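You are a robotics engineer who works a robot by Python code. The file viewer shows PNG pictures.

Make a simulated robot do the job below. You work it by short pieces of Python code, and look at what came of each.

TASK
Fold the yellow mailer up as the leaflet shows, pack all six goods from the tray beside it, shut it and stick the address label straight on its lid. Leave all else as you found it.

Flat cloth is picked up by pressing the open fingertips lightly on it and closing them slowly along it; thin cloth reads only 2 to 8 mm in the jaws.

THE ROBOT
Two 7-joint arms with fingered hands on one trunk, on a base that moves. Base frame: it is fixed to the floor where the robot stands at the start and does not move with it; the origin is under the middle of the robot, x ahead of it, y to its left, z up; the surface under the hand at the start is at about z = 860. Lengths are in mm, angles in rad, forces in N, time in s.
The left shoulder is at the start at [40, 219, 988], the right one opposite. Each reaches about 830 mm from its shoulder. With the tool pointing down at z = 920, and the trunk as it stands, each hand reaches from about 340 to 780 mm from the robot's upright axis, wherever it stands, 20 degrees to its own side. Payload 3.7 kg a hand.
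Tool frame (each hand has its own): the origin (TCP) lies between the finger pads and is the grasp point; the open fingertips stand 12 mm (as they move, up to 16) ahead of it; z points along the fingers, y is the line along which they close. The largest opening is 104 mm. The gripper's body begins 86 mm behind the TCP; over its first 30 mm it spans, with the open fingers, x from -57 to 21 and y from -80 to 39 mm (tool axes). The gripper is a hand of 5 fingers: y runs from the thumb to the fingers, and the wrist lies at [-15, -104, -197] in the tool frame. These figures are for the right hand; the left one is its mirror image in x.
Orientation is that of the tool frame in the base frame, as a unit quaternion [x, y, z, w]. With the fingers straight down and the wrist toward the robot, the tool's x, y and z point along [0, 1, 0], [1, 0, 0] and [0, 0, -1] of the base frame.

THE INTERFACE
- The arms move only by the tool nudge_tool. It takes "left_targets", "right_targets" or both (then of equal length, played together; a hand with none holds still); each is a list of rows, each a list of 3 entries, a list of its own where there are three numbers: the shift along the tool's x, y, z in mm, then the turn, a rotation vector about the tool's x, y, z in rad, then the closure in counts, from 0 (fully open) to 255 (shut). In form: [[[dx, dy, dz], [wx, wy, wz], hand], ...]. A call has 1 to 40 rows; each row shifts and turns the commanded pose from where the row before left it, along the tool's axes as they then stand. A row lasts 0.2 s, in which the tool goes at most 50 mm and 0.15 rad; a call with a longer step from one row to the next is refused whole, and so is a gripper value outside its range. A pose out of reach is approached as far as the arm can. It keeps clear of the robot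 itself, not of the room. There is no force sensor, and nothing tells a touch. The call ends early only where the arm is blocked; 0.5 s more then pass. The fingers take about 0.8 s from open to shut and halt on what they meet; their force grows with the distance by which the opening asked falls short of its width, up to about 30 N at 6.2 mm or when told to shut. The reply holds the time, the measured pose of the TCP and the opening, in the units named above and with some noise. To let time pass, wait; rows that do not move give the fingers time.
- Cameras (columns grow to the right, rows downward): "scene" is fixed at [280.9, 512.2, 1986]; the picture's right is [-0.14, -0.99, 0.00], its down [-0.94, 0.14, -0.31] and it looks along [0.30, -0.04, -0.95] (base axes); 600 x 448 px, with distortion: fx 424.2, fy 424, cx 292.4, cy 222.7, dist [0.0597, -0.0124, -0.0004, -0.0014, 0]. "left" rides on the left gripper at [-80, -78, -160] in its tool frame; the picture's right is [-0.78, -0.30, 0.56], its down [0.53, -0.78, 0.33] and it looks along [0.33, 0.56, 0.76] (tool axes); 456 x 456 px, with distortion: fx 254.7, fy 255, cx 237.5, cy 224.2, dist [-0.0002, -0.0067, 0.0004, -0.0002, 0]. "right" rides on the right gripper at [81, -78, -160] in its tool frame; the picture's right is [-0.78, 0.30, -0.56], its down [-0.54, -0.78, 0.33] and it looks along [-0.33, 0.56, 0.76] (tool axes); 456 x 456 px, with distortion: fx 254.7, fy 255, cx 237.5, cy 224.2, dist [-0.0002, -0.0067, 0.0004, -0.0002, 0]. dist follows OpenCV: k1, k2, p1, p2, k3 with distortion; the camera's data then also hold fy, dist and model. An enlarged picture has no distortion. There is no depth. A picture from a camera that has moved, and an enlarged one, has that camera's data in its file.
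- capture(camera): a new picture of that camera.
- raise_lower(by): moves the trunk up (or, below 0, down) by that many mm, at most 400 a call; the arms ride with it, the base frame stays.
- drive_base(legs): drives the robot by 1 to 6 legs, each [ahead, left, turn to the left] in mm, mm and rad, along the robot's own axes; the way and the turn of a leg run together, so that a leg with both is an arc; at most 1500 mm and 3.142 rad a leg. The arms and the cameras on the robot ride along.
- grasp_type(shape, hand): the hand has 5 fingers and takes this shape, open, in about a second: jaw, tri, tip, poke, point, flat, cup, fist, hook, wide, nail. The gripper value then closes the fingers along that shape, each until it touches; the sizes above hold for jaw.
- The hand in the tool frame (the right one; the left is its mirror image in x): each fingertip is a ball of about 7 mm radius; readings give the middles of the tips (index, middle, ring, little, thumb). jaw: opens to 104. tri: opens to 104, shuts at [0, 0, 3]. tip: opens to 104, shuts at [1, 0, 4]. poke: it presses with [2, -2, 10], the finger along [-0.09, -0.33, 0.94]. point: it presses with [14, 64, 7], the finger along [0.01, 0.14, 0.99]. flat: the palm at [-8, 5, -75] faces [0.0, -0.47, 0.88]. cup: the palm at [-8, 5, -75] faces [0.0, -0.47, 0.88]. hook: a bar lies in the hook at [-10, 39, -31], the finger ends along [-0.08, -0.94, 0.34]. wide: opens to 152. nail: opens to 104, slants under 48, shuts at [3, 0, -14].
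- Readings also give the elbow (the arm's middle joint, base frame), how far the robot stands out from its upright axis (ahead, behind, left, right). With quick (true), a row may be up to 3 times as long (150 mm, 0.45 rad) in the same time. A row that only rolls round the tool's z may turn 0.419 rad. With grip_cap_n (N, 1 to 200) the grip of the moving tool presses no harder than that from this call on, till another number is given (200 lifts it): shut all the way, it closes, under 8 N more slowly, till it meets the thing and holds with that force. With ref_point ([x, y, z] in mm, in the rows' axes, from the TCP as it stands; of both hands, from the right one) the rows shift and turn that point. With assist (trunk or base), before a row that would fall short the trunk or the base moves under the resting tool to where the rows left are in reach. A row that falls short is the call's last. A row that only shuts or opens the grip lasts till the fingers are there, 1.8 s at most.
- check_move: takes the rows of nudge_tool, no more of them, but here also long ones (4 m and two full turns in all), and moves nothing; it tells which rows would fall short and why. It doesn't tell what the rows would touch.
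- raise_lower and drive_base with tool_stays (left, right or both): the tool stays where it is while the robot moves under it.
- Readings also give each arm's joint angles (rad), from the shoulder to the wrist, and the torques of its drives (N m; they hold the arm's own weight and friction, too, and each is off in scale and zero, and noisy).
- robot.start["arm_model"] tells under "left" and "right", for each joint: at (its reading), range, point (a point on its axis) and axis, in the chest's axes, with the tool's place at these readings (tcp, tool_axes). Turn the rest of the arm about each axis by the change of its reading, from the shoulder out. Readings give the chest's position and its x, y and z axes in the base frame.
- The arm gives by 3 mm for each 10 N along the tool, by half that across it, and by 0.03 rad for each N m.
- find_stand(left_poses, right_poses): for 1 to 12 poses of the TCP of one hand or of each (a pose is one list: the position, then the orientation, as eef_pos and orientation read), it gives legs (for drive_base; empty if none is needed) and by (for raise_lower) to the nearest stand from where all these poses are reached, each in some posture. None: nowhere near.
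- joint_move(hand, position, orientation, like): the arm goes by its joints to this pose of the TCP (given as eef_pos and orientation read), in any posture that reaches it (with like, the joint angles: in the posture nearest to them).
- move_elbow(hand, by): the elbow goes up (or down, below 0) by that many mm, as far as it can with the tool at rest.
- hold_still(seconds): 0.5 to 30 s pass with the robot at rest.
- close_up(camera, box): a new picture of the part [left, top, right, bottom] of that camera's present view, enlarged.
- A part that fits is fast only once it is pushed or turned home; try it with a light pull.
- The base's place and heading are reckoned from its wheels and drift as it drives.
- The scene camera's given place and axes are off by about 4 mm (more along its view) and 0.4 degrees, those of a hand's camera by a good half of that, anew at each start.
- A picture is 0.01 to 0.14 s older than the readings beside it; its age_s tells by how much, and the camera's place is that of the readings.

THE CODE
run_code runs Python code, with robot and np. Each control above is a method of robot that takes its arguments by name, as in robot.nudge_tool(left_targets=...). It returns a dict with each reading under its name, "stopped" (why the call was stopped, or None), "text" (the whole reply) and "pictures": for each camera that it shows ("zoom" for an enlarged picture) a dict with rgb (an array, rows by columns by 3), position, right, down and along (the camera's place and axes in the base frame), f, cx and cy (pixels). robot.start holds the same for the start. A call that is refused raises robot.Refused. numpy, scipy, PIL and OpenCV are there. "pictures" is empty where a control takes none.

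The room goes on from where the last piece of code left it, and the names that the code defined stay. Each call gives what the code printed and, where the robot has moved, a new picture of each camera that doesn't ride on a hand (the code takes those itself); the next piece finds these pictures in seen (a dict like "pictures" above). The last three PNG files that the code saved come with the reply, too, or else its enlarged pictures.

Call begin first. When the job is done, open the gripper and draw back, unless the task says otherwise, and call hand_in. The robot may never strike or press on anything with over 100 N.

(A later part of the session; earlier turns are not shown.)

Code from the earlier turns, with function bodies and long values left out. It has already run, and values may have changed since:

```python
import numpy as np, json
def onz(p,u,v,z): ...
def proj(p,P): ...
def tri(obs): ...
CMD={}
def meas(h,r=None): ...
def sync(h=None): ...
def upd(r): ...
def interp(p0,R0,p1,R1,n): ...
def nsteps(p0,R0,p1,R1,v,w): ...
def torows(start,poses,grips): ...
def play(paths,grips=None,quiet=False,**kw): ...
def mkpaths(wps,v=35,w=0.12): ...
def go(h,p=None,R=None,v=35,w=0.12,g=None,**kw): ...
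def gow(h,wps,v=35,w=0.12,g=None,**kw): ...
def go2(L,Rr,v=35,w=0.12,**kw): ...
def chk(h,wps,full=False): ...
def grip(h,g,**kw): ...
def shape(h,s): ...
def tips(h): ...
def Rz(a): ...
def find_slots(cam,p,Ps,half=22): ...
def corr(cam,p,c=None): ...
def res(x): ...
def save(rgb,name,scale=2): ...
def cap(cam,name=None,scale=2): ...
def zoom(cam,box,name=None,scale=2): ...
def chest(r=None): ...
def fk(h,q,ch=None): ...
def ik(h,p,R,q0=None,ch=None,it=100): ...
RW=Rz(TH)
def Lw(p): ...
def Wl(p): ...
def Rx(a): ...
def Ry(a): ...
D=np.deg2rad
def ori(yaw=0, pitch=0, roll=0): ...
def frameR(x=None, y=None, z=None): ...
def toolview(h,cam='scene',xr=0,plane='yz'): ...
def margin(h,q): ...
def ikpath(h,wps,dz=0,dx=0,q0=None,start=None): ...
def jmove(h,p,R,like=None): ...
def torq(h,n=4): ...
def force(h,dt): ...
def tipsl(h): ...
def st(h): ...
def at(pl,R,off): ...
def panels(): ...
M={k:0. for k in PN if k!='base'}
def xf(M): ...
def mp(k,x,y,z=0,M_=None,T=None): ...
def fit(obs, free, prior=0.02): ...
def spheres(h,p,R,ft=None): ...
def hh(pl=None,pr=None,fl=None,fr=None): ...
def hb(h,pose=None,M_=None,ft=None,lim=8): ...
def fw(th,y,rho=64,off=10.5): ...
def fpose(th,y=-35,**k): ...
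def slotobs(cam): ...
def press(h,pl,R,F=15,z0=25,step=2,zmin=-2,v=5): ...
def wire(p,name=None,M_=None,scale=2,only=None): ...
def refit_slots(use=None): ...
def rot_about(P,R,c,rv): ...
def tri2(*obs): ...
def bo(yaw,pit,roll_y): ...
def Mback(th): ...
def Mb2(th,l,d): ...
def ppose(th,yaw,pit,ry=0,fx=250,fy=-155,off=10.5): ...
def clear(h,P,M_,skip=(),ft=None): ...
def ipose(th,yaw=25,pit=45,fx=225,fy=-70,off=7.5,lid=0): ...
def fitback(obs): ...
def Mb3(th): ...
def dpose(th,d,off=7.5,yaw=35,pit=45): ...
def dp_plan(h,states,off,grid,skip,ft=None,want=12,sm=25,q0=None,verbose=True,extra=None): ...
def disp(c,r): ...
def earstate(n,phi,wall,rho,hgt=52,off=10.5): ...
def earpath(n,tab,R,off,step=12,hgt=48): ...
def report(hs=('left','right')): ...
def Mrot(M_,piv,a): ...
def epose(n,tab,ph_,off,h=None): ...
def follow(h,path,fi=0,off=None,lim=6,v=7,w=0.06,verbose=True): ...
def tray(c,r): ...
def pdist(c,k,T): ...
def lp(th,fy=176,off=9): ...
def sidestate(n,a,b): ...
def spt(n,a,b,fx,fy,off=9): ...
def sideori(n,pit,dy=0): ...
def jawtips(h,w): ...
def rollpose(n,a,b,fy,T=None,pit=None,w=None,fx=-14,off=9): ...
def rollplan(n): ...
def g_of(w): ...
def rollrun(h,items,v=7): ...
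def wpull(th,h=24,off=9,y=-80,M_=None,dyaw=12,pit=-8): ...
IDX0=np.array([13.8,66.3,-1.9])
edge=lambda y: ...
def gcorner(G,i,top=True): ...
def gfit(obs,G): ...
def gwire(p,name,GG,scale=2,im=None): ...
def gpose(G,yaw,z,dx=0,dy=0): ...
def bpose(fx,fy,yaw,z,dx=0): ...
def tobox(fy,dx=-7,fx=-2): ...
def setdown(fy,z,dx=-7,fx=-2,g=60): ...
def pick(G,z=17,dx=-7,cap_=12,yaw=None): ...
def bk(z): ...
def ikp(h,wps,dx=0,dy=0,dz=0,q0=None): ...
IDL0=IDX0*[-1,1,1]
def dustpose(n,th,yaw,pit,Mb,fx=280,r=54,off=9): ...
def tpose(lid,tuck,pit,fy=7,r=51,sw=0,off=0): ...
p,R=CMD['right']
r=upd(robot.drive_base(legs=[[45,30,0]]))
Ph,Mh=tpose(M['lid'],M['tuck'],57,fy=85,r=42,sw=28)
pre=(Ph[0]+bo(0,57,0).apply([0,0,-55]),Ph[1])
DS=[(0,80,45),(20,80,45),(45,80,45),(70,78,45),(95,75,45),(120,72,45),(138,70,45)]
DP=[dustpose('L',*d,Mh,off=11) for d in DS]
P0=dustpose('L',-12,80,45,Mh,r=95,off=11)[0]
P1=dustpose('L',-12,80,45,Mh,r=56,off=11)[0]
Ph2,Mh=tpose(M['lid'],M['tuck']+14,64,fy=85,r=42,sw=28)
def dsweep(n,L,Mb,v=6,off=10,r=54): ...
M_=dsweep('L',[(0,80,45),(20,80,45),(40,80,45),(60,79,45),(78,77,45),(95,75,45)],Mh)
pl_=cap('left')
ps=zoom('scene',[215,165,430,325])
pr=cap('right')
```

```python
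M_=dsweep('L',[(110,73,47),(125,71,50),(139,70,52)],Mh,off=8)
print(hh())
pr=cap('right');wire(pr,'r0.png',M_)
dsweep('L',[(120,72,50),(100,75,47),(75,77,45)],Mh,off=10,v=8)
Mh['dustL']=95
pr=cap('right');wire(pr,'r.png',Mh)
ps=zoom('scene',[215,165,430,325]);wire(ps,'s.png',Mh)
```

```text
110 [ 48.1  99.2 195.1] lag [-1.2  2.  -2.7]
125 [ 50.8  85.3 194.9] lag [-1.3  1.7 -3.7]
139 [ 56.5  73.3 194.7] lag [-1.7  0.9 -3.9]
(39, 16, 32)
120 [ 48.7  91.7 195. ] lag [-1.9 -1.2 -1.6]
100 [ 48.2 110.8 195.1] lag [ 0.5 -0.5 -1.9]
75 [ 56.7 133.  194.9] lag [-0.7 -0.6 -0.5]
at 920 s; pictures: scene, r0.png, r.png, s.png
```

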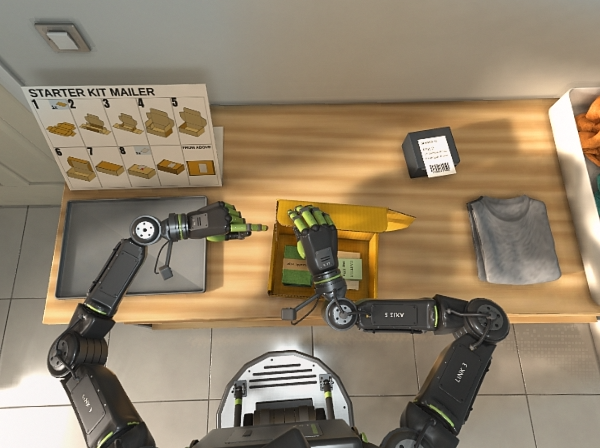

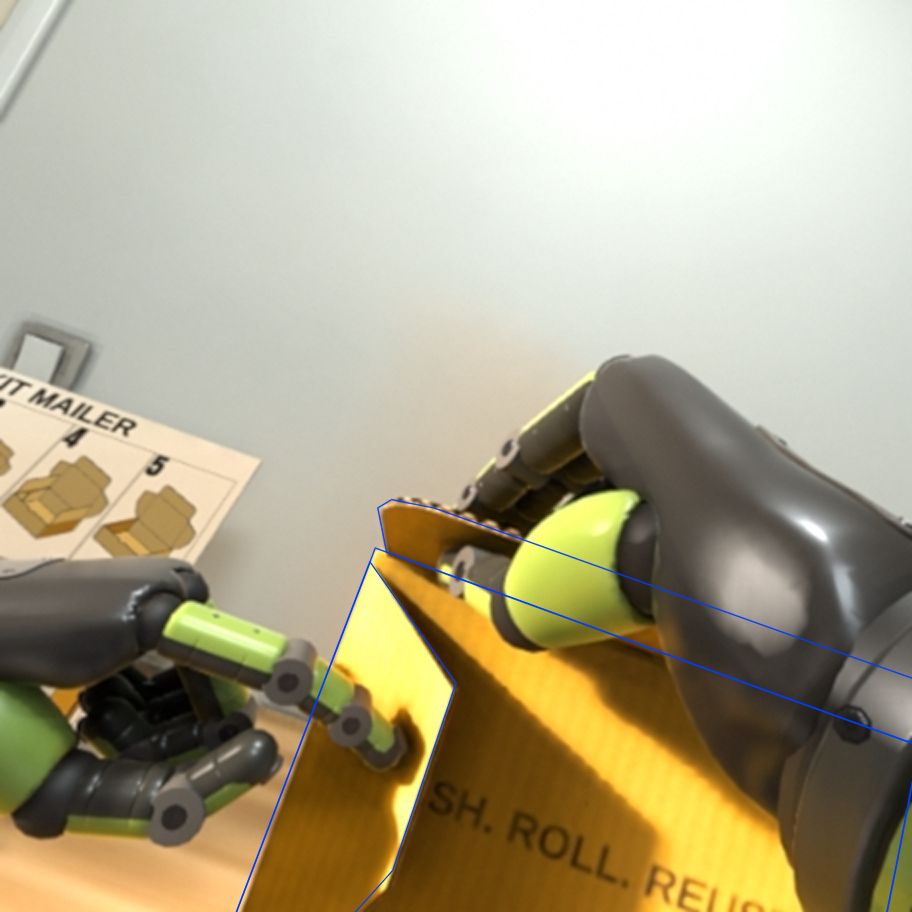

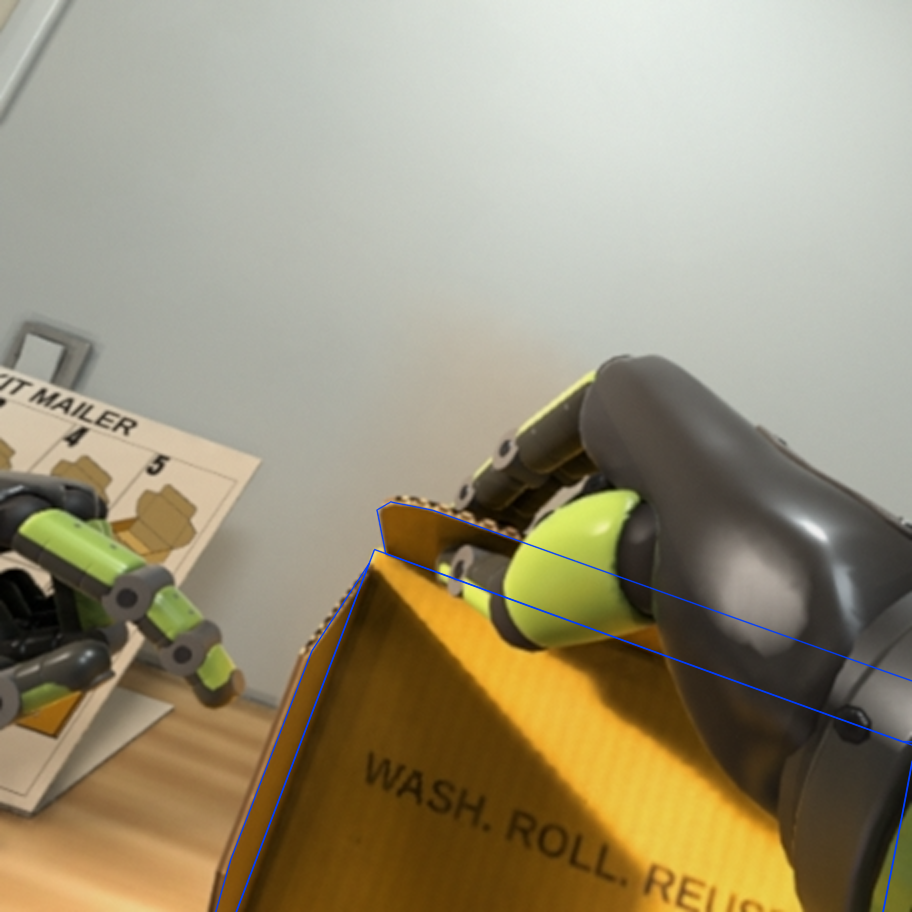

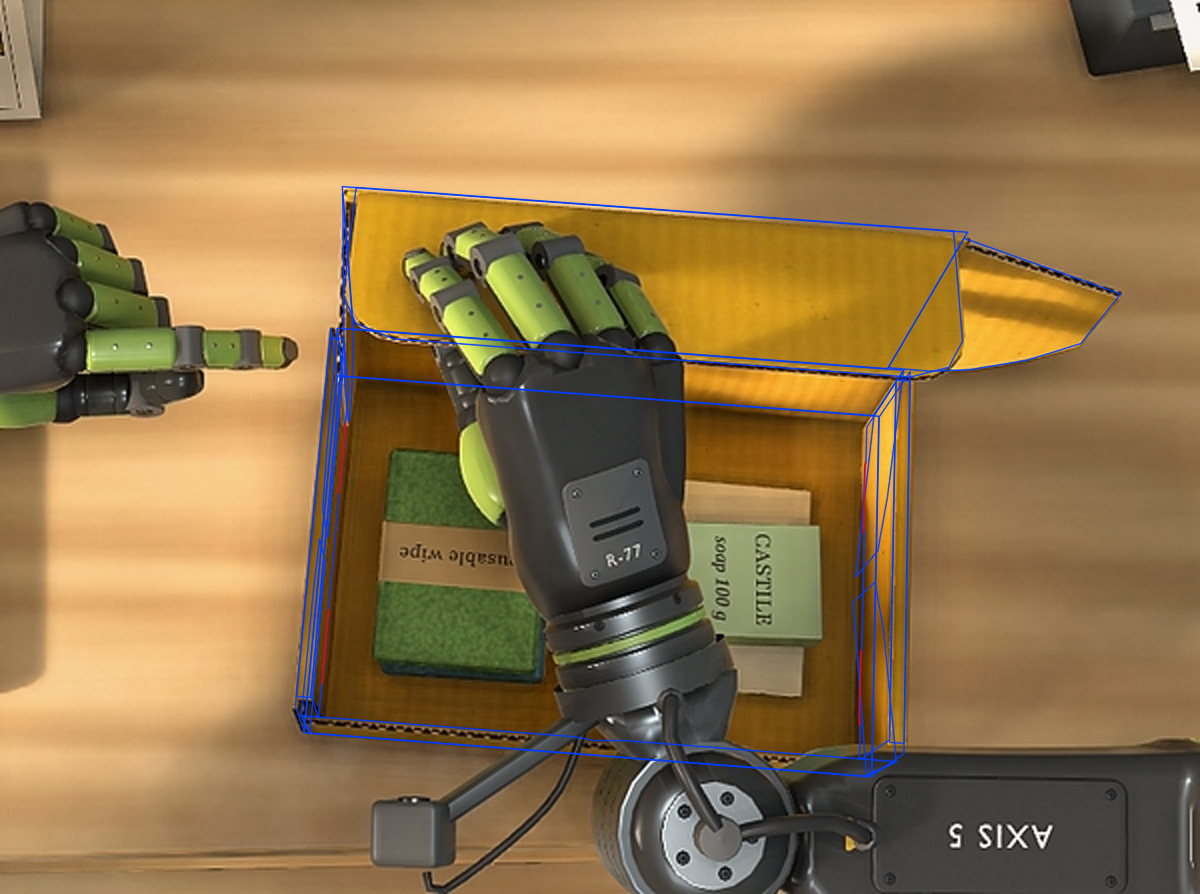

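```python
pz=zoom('right',[90,250,230,456],'z0.png')
M.update(lid=-1.8,tuck=72,dustL=93)
wire(pz,'z.png')
pl_=cap('left');wire(pl_,'l.png')
```

```text
at 920 s; pictures: z0.png, z.png, l.png
```

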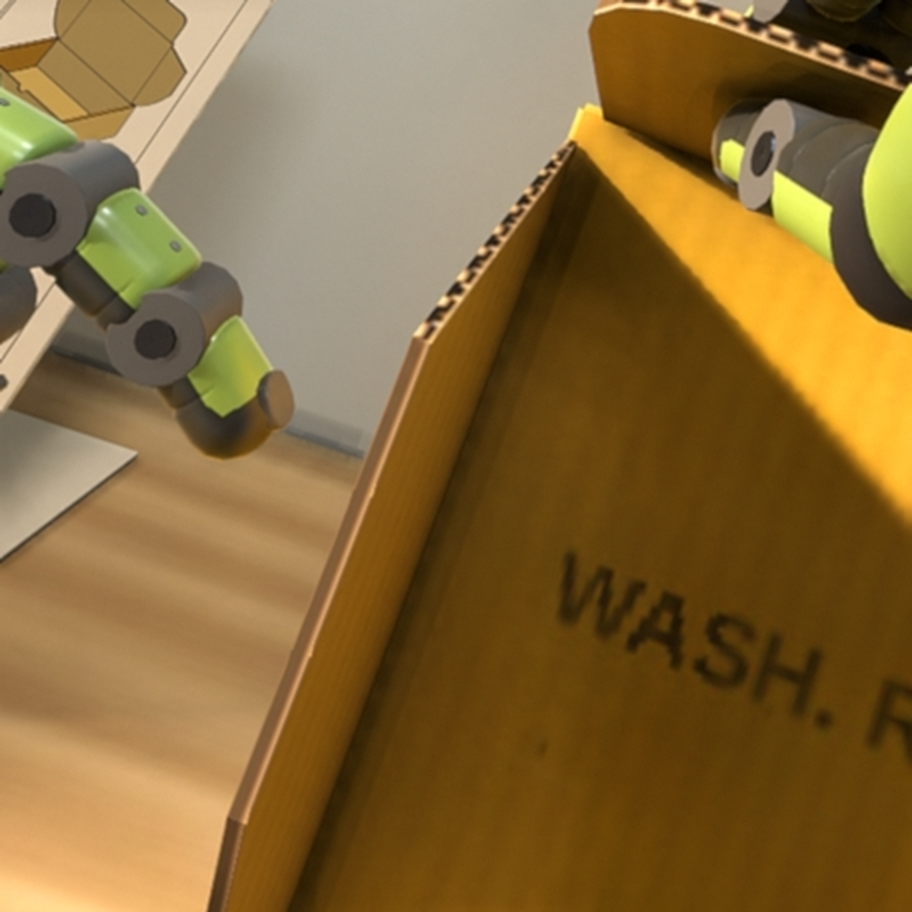

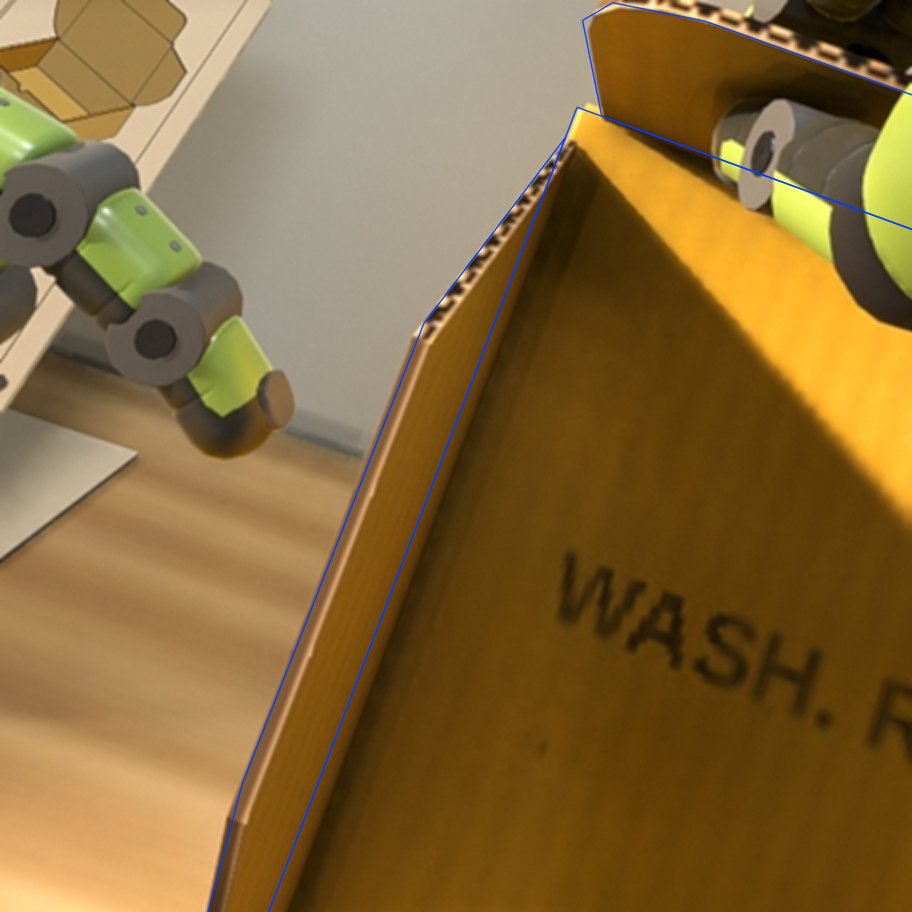

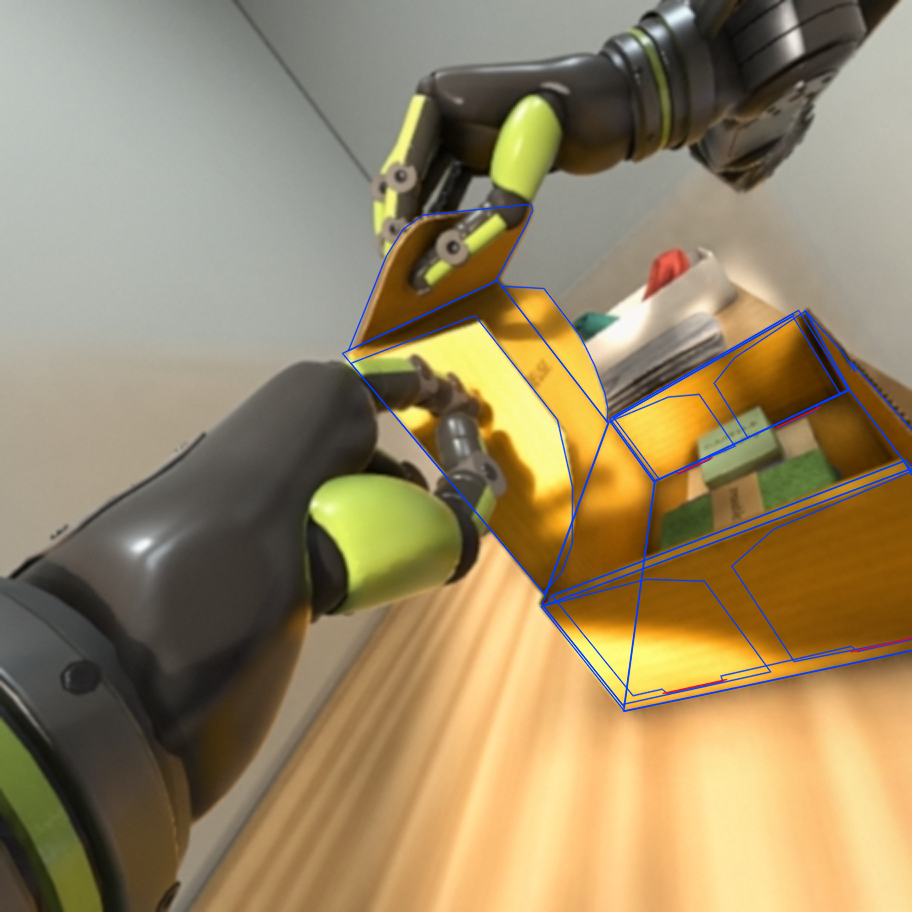

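```python
dsweep('L',[(100,75,47),(125,71,50),(143,69,53)],Mh,off=8,v=7)
dsweep('L',[(120,72,50),(100,75,47),(75,77,45)],Mh,off=10,v=8)
M['dustL']=96.5
pz=zoom('right',[90,250,230,456]);wire(pz,'z.png')
go('left',Lw([10,300,190]),ori(-65,35),v=25)
Pr,_=tpose(M['lid'],60,57,fy=85,r=42,sw=28)
gow('right',[Pr],v=4)
grip('right',g_of(40))
pre=(Pr[0]+bo(0,57,0).apply([0,0,-50]),Pr[1])
gow('right',[pre],v=10)
M['tuck']=60
pl_=cap('left');wire(pl_,'l.png')
ps=zoom('scene',[215,165,430,325]);wire(ps,'s.png')
```

```text
100 [ 48.3 108.8 195.1] lag [ 0.7  0.6 -0.9]
125 [ 50.8  85.3 194.9] lag [-0.8  2.6 -3.4]
143 [ 58.7  70.1 194.6] lag [-2.4  1.8 -4.3]
120 [ 48.7  91.7 195. ] lag [-1.5  1.4 -1.8]
100 [ 48.2 110.8 195.1] lag [-3.5  0.6 -2.1]
75 [ 56.7 133.  194.9] lag [-2.4  0.7 -2. ]
left at [  8.3 299.  192.7] err [-1.7 -1.   2.7] rot [0.001, -0.003, -0.006] w 0.0 q [1.05, 1.23, -0.96, 1.92, 2.27, -0.7, -0.86]
right at [ 60.3  66.4 273.1] err [-0.7 -1.6  0.5] rot [-0.011, -0.004, 0.008] w 0.3 q [1.26, 0.77, -1.33, 2.34, -0.22, -1.26, 1.68]
right at [ 60.4  66.2 272.8] err [-0.6 -1.8  0.2] rot [-0.002, -0.002, 0.003] w 39.1 q [1.25, 0.77, -1.33, 2.34, -0.23, -1.26, 1.69]
right at [ 18.5  72.3 299. ] err [-0.9 -1.4 -0.9] rot [-0.002, -0.002, 0.003] w 39.1 q [1.31, 0.74, -1.3, 2.48, -0.14, -1.44, 1.64]
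at 933 s; pictures: scene, z.png, l.png, s.png
```

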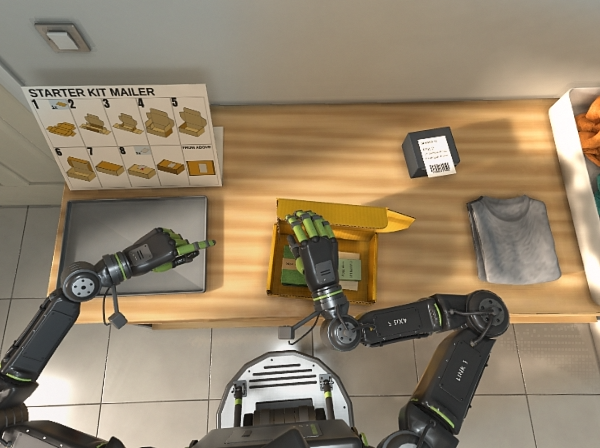

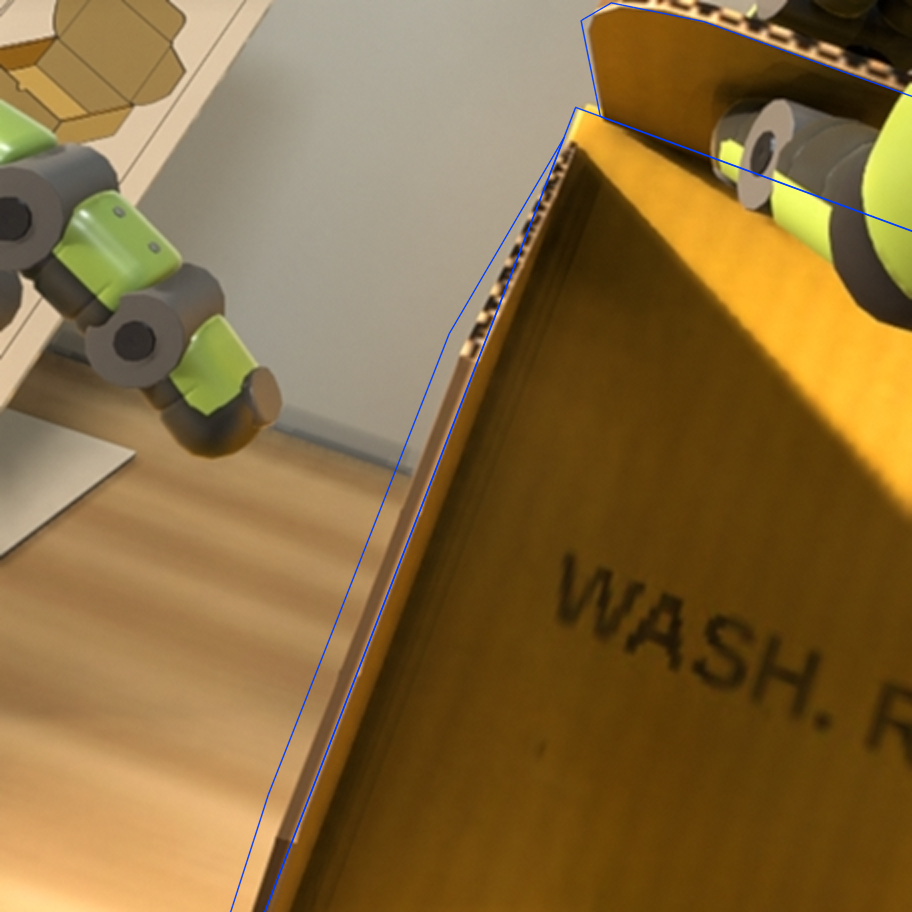

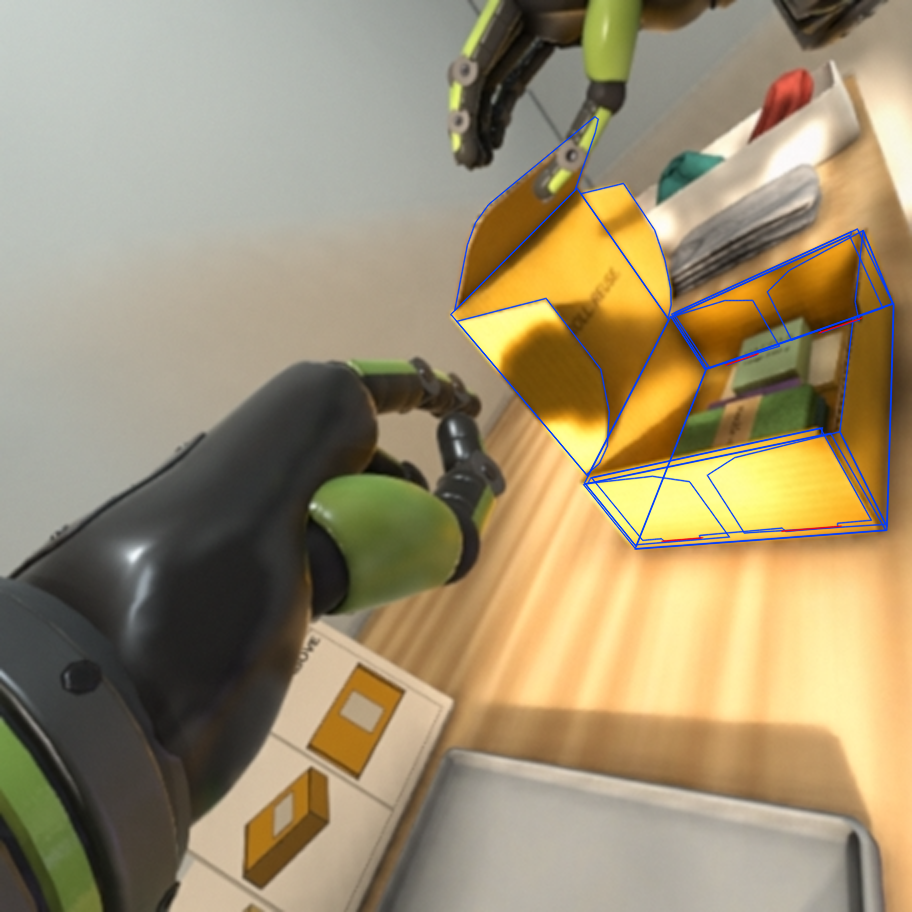

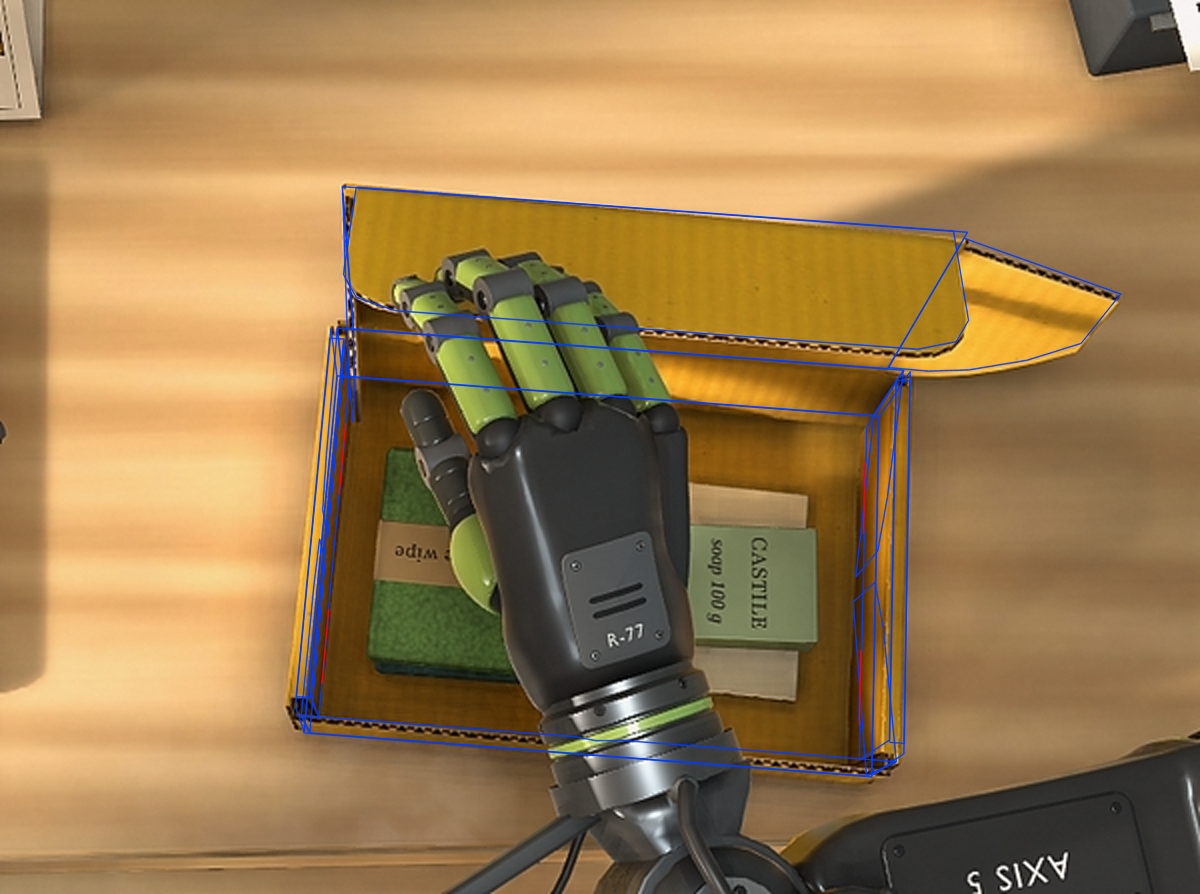

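```python
M['dustL']=99
fit([(ps,294,716,'front',-164.5,131),(ps,896,772,'front',-164.5,-131),(ps,345,185,'lid',335.5,123.5),(ps,966,237,'lid',335.5,-123.5),(ps,1117,298,'dustR',305,-192.5),(ps,913,357,'tuck',409,-97),(ps,339,325,'back',166,131),(ps,905,376,'back',166,-131)],['x','y','yaw','lid','tuck','dustR'],prior=0.1)
r=upd(robot.drive_base(legs=[[-45,0,0]]));print(r['stopped'],r['robot x, y, heading']);sync()
go('left',Lw([-110,330,230]),ori(-45,30),v=25,quiet=True)
gow('right',[(Lw([-45,-40,300]),ori(30,50)),(Lw([-70,-170,270]),ori(45,35))],v=25)
Ph,Mh=tpose(M['lid'],M['tuck'],57,fy=-85,r=42,sw=-28)
pre=(Ph[0]+bo(0,57,0).apply([0,0,-50]),Ph[1])
DS=[(0,84,45),(20,84,45),(45,82,45),(70,80,45),(95,77,45),(120,74,50),(142,72,53)]
DP=[dustpose('R',*d,Mh,off=10) for d in DS]
P0=dustpose('R',-8,84,45,Mh,r=95,off=11)[0];P1=dustpose('R',-8,84,45,Mh,r=56,off=11)[0]
print(Wl(P0[0]),Wl(P0[0]+P0[1].apply([-15,-104,-197])))
for dx,dy,dz in [(0,-220,0),(20,-220,0),(20,-260,0)]:
    print(dx,dy,dz,ikp('left',[pre,Ph],dx,dy,dz,q0=[1.3,0.77,-1.34,2.3,0.22,-1.26,-1.7]))
    l_=ikp('right',[P0]+[d[0] for d in DP],dx,dy,dz,q0=[1.2,0.5,-1,0.9,2.45,-1.3,-1.5]);print(l_[0],l_[3],l_[-1])
```

```text
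{'x': -7.5, 'y': -5.9, 'yaw': -8.7, 'lid': -2.2, 'tuck': 61.9, 'dustR': 6.8} res [1.2 2.5 0.9 0.8 1.7 0.6 1.6 0.7]
None [16.6, 564.9, -0.079]
!!STOPPED None
right hand out of reach, approached as far as the arm can: row 2 (row 2: joint 4 at its end (1 is at the shoulder); short by 12.0 mm and 0.035 rad)
right joints allow a turn about the tool's z of: [0.0, -5.76]
right at [-30.1  38.5 299. ] err [ 39.9 208.5  29. ] rot [0.361, -0.236, -0.466] w 39.1 q [1.34, 0.96, -1.25, 2.51, 0.01, -1.19, 1.59]
[  77.3 -284.6  144. ] [  37.9 -494.3  209.8]
0 -220 0 [([2.74, -0.15, -2.54, 2.37, 0.2, -1.36, -2.97], np.float64(0.266)), ([2.61, -0.18, -2.54, 2.26, 0.21, -1.36, -2.97], np.float64(0.343))]
([1.05, 0.81, -0.91, 1.14, 2.52, -1.14, -1.42], np.float64(0.0)) ([0.94, 0.93, -0.93, 1.54, 2.49, -0.83, -1.3], np.float64(0.0)) ([0.83, 0.82, -0.96, 1.76, 2.38, -0.35, -1.26], np.float64(0.0))
20 -220 0 [([2.76, -0.15, -2.54, 2.43, 0.18, -1.39, -2.97], np.float64(0.231)), ([2.64, -0.19, -2.54, 2.31, 0.22, -1.39, -2.97], np.float64(0.307))]
([1.0, 0.88, -0.9, 1.25, 2.54, -1.09, -1.41], np.float64(0.0)) ([0.9, 0.98, -0.92, 1.63, 2.5, -0.79, -1.3], np.float64(0.0)) ([0.8, 0.87, -0.97, 1.85, 2.37, -0.3, -1.25], np.float64(0.0))
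20 -260 0 [([2.38, 0.8, -2.54, 2.09, -1.01, -0.61, -2.97], np.float64(0.328)), ([2.25, 0.67, -2.54, 1.97, -0.98, -0.73, -2.97], np.float64(0.287))]
([1.0, 0.84, -0.92, 1.33, 2.5, -0.98, -1.36], np.float64(0.0)) ([0.94, 0.92, -0.98, 1.68, 2.43, -0.69, -1.23], np.float64(0.0)) ([0.89, 0.79, -1.09, 1.85, 2.24, -0.19, -1.11], np.float64(0.0))
at 937 s; pictures: scene
```

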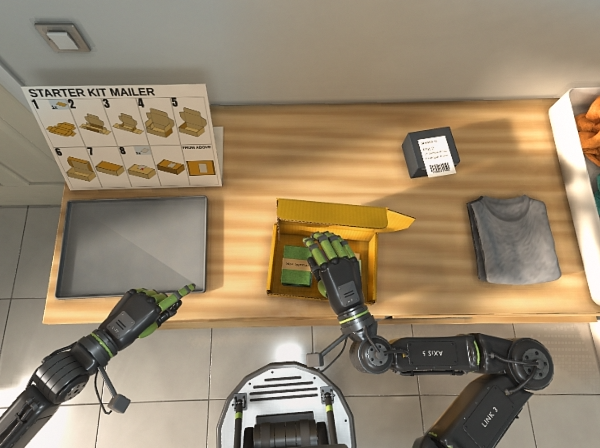

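```python
wr=[(Lw([-35,20,300]),ori(30,30)),(Lw([-45,-100,290]),ori(50,20)),(Lw([-40,-230,230]),ori(60,25))]
print(ikp('right',wr));print([hb('right',P,lim=20) for a,b in zip([CMD['right']]+wr,wr) for P in interp(*a,*b,3)])
if chk('right',wr): gow('right',wr,v=25)
for dx,dy,dz in [(0,-220,0),(-20,-220,0),(0,-190,0)]:
    print(dx,dy,dz,ikp('left',[pre,Ph],dx,dy,dz,q0=[1.3,0.77,-1.34,2.3,-0.22,-1.26,1.7]))
```

```text
[([1.75, 1.03, -1.3, 2.28, 1.04, -1.02, 0.95], np.float64(0.0)), ([1.73, 1.3, -1.27, 1.95, 1.96, -0.99, -0.19], np.float64(0.0)), ([1.5, 1.46, -1.29, 1.58, 2.45, -1.13, -1.03], np.float64(0.0))]
[{}, {}, {}, {}, {}, {'tuck': (16, 25)}, {'tuck': (17, 25)}, {}, {}]
right every row is in reach
right at [ -37.7 -230.8  230.5] err [ 2.3 -0.8  0.5] rot [-0.0, -0.005, 0.005] w 39.2 q [1.44, 1.45, -1.22, 1.57, 2.45, -1.14, -1.04]
0 -220 0 [([1.35, 0.77, -1.33, 2.29, -0.09, -0.94, 1.71], np.float64(0.0)), ([1.29, 0.72, -1.34, 2.13, -0.19, -0.82, 1.75], np.float64(0.0))]
-20 -220 0 [([1.36, 0.76, -1.33, 2.22, -0.09, -0.88, 1.72], np.float64(0.0)), ([1.3, 0.7, -1.34, 2.06, -0.19, -0.76, 1.75], np.float64(0.0))]
0 -190 0 [([1.36, 0.66, -1.34, 2.26, -0.1, -1.02, 1.69], np.float64(0.0)), ([1.3, 0.62, -1.36, 2.1, -0.2, -0.88, 1.73], np.float64(0.0))]
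at 941 s; pictures: scene
```

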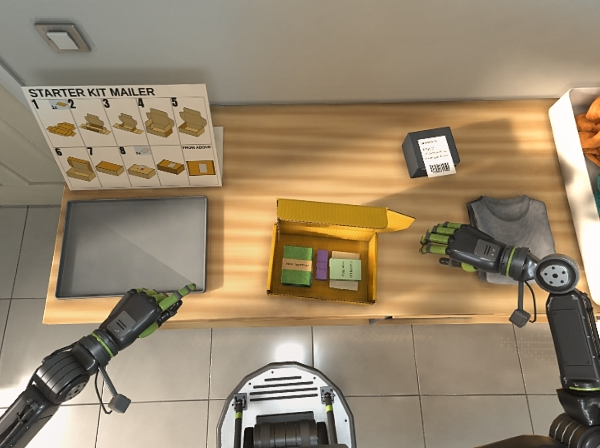

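```python
shape('left','jaw');grip('left',g_of(36),grip_cap_n=22)
r=upd(robot.drive_base(legs=[[0,-200,0]],tool_stays='right'));print(r['stopped'],r['robot x, y, heading']);sync()
shape('right','point')
wl=[(Lw([-50,40,295]),ori(-35,40)),(pre[0]+RW.apply([-12,15,4]),pre[1]),pre]
print(ikp('left',wl));print([hb('left',P,lim=15) for a,b in zip([CMD['left']]+wl,wl) for P in interp(*a,*b,3)],hh(pl=pre))
if chk('left',wl): gow('left',wl,v=22)
pl_=cap('left');wire(pl_,'l.png')
pr=cap('right');wire(pr,'r.png')
```

```text
left jaw [[-5.8, 58.2, 2.6], [11.1, 55.8, 3.9], [27.0, 52.1, 1.5], [42.7, 50.2, -15.0], [-0.8, -57.6, 2.3]] None
left at [-109.7  330.3  229.8] err [ 0.3  0.3 -0.2] rot [-0.004, -0.006, -0.003] w 32.3 q [1.23, 1.62, -1.04, 2.37, 1.77, -0.52, -0.06]
None [0.3, 368.3, -0.084]
right point [[14.2, 64.1, -0.5], [-10.0, -7.9, -52.6], [-24.8, -10.0, -59.7], [-37.8, -10.2, -60.4], [19.3, 32.7, -27.1]] None
[([1.36, 1.14, -1.01, 2.38, 0.88, -0.83, 0.87], np.float64(0.0)), ([1.05, 0.64, -1.0, 2.33, -0.0, -0.99, 1.38], np.float64(0.0)), ([1.06, 0.59, -1.02, 2.26, -0.03, -0.98, 1.37], np.float64(0.0))]
[{}, {}, {}, {}, {}, {}, {}, {}, {}] (67, 33, 17)
left every row is in reach
left at [ -7.6 -90.3 299.7] err [-1.8  0.2  0.8] rot [0.002, -0.001, -0.001] w 34.2 q [1.04, 0.57, -0.99, 2.28, -0.02, -1.0, 1.34]
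at 953 s; pictures: scene, l.png, r.png
```

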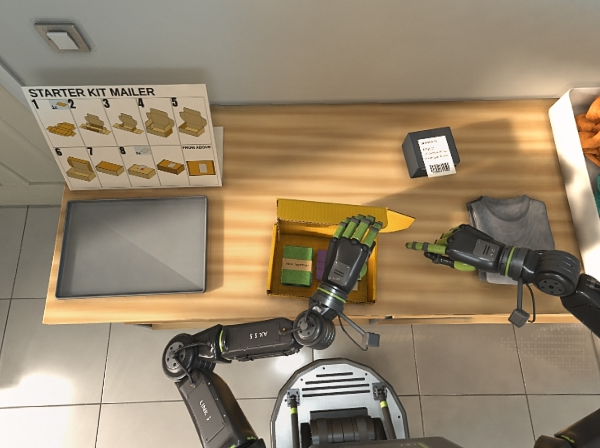

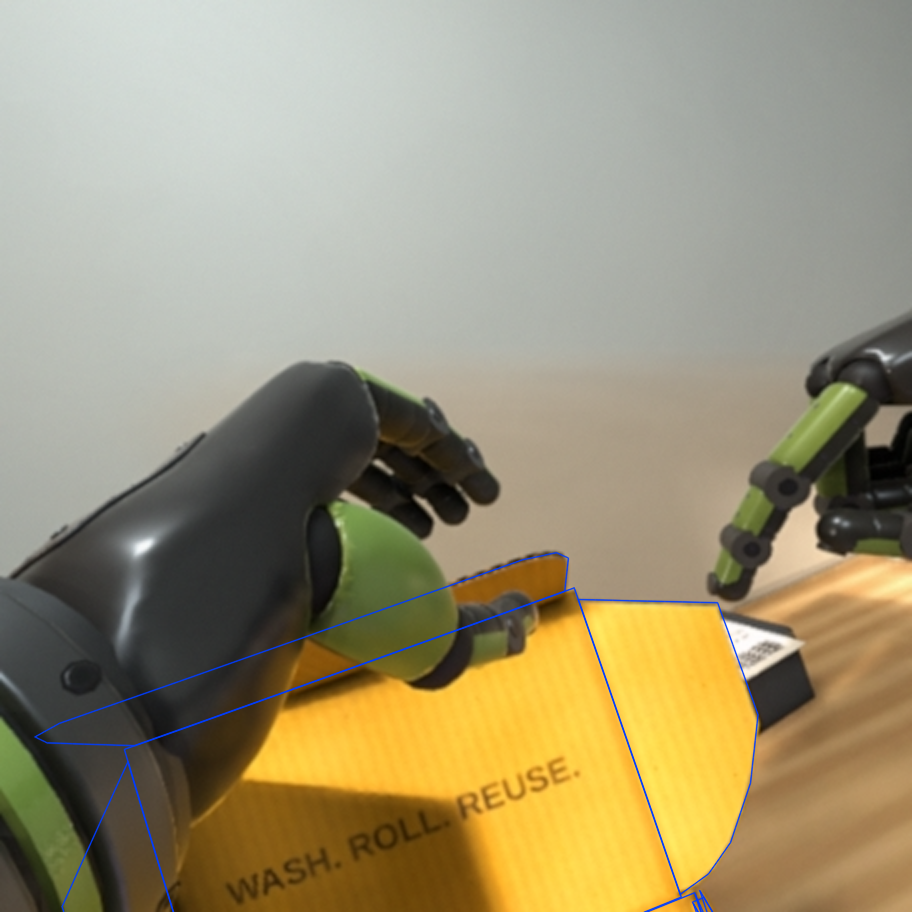

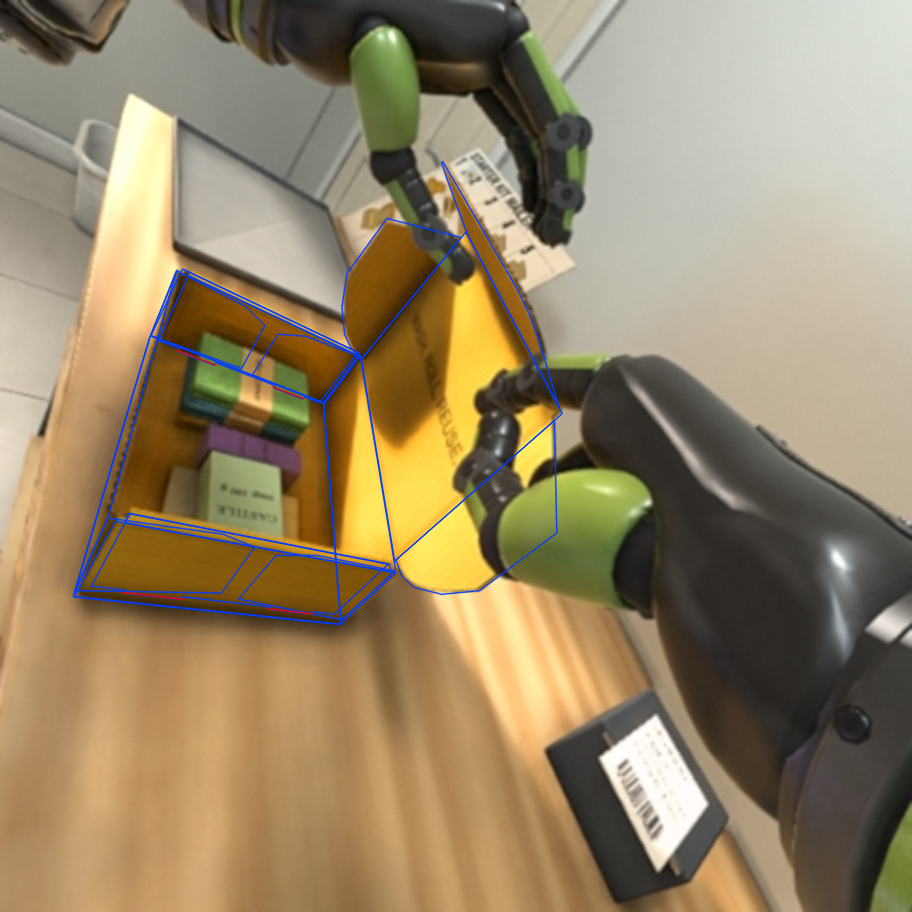

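```python
wr=[(Lw([-20,-310,190]),ori(70,40)),(Lw([50,-310,155]),P0[1]),P0]
print([hb('right',P,lim=15) for a,b in zip([CMD['right']]+wr,wr) for P in interp(*a,*b,3)])
if chk('right',wr+[P1]+[d[0] for d in DP]):
    gow('right',wr,v=22)
    gow('left',[Ph],v=8)
    grip('left',255,grip_cap_n=22);upd(robot.hold_still(seconds=0.5))
    Ph2,Mh=tpose(M['lid'],M['tuck']+12,64,fy=-85,r=42,sw=-28)
    gow('left',[Ph2],v=4)
    Mh['tuck']-=2
    gow('right',[P1],v=10)
    pr=cap('right');wire(pr,'r.png',Mh)
    ps=zoom('scene',[235,165,450,325]);wire(ps,'s.png',Mh)
```

```text
[{}, {}, {}, {}, {}, {}, {}, {}, {}]
right every row is in reach
right at [  75.  -285.2  143.2] err [-2.4 -0.6 -0.8] rot [0.002, -0.001, 0.002] w 0.2 q [1.02, 0.82, -0.84, 1.1, 2.49, -1.21, -1.42]
left at [ 35.1 -95.7 273.2] err [-0.5  1.   1.6] rot [0.002, -0.001, -0.001] w 34.2 q [1.0, 0.54, -1.0, 2.12, -0.06, -0.85, 1.33]
left at [ 34.9 -95.9 273.7] err [-0.7  0.9  2.1] rot [0.004, -0.004, 0.001] w 0.1 q [1.0, 0.54, -1.0, 2.12, -0.06, -0.85, 1.33]
left at [ 30.7 -95.1 266.6] err [-1.2  1.1  3.3] rot [0.006, -0.008, -0.004] w 0.1 q [0.89, 0.54, -0.98, 2.12, -0.3, -0.73, 1.38]
right at [  75.7 -244.8  144.2] err [-2.1  0.8 -0. ] rot [-0.001, -0.001, 0.002] w 0.2 q [1.01, 0.79, -0.84, 1.19, 2.45, -1.11, -1.36]
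at 963 s; pictures: scene, r.png, s.png
```

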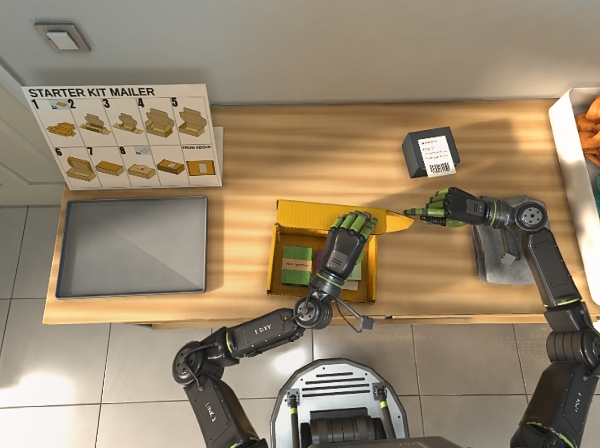

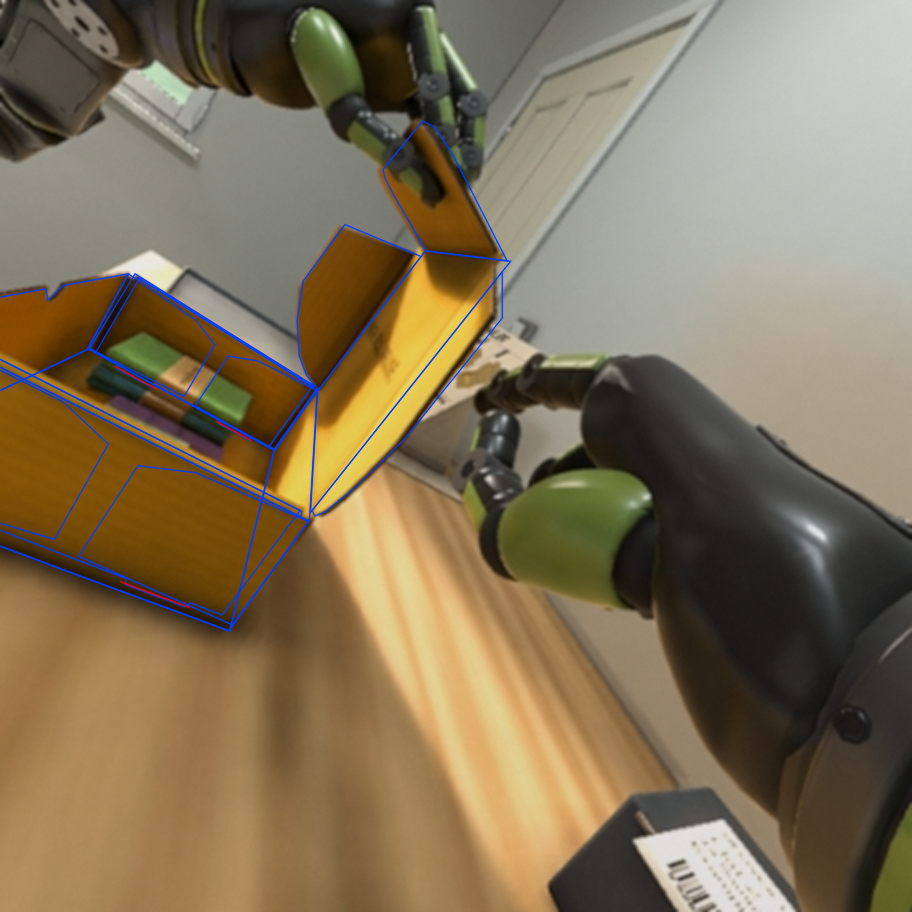

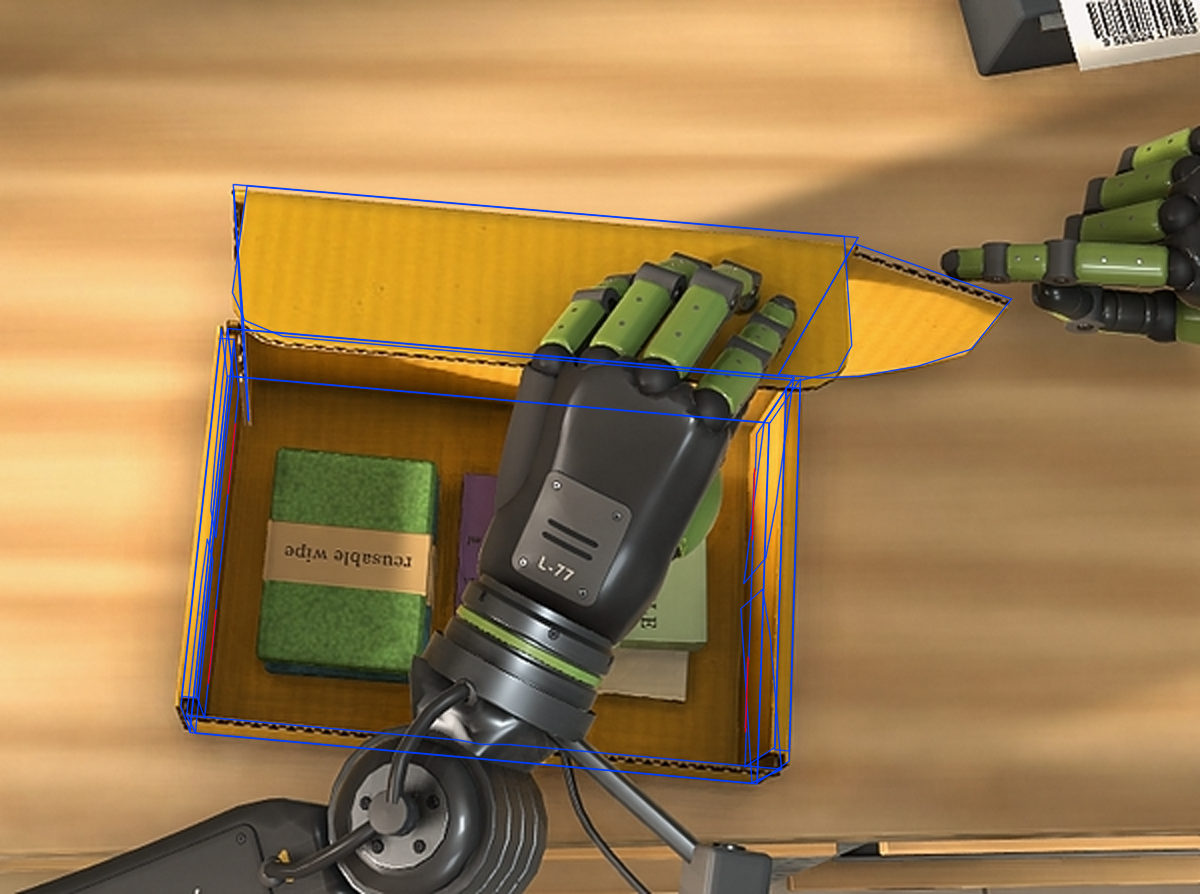

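```python
Mh.update(lid=-1.4,tuck=73)
M_=dsweep('R',[(5,84,45),(22,84,45),(40,82,45),(60,81,45),(78,79,45),(95,77,45)],Mh)
if M_: M_=dsweep('R',[(110,75,47),(125,74,50),(141,72,53)],Mh,off=8)
print(hh())
if M_:
    pl_=cap('left');wire(pl_,'l0.png',M_)
    dsweep('R',[(120,74,50),(100,77,47),(75,79,45)],Mh,off=10,v=8)
Mh['dustR']=97
pz=zoom('left',[226,250,366,456]);wire(pz,'z.png',Mh)
ps=zoom('scene',[235,165,450,325]);wire(ps,'s.png',Mh)
```

```text
5 [  61.1 -196.6  193.1] lag [-2.7 -1.1 -3.1]
22 [  45.2 -193.3  193.6] lag [-1.5 -1.7 -3.3]
40 [  30.2 -184.9  194. ] lag [-0.9 -2.5 -6.3]
60 [  17.5 -170.7  194.4] lag [-1.  -2.5 -5. ]
78 [  10.8 -154.9  194.6] lag [-3.4 -2.2 -5.1]
95 [   9.3 -138.7  194.8] lag [-1.5 -1.4 -2.3]
110 [  13.  -122.8  194.7] lag [-1.1 -1.1 -2.4]
125 [  19.6 -110.2  194.6] lag [-0.8 -3.3 -3. ]
141 [ 30.  -99.2 194.4] lag [-2.3 -1.9 -2.9]
(40, 32, 16)
120 [  15.8 -115.8  194.7] lag [-2.9 -1.8 -3.5]
100 [   9.8 -133.9  194.8] lag [-2.5 -2.1 -4.8]
75 [  11.6 -157.6  194.6] lag [-3.2 -0.4 -3.7]
at 976 s; pictures: scene, l0.png, z.png, s.png
```

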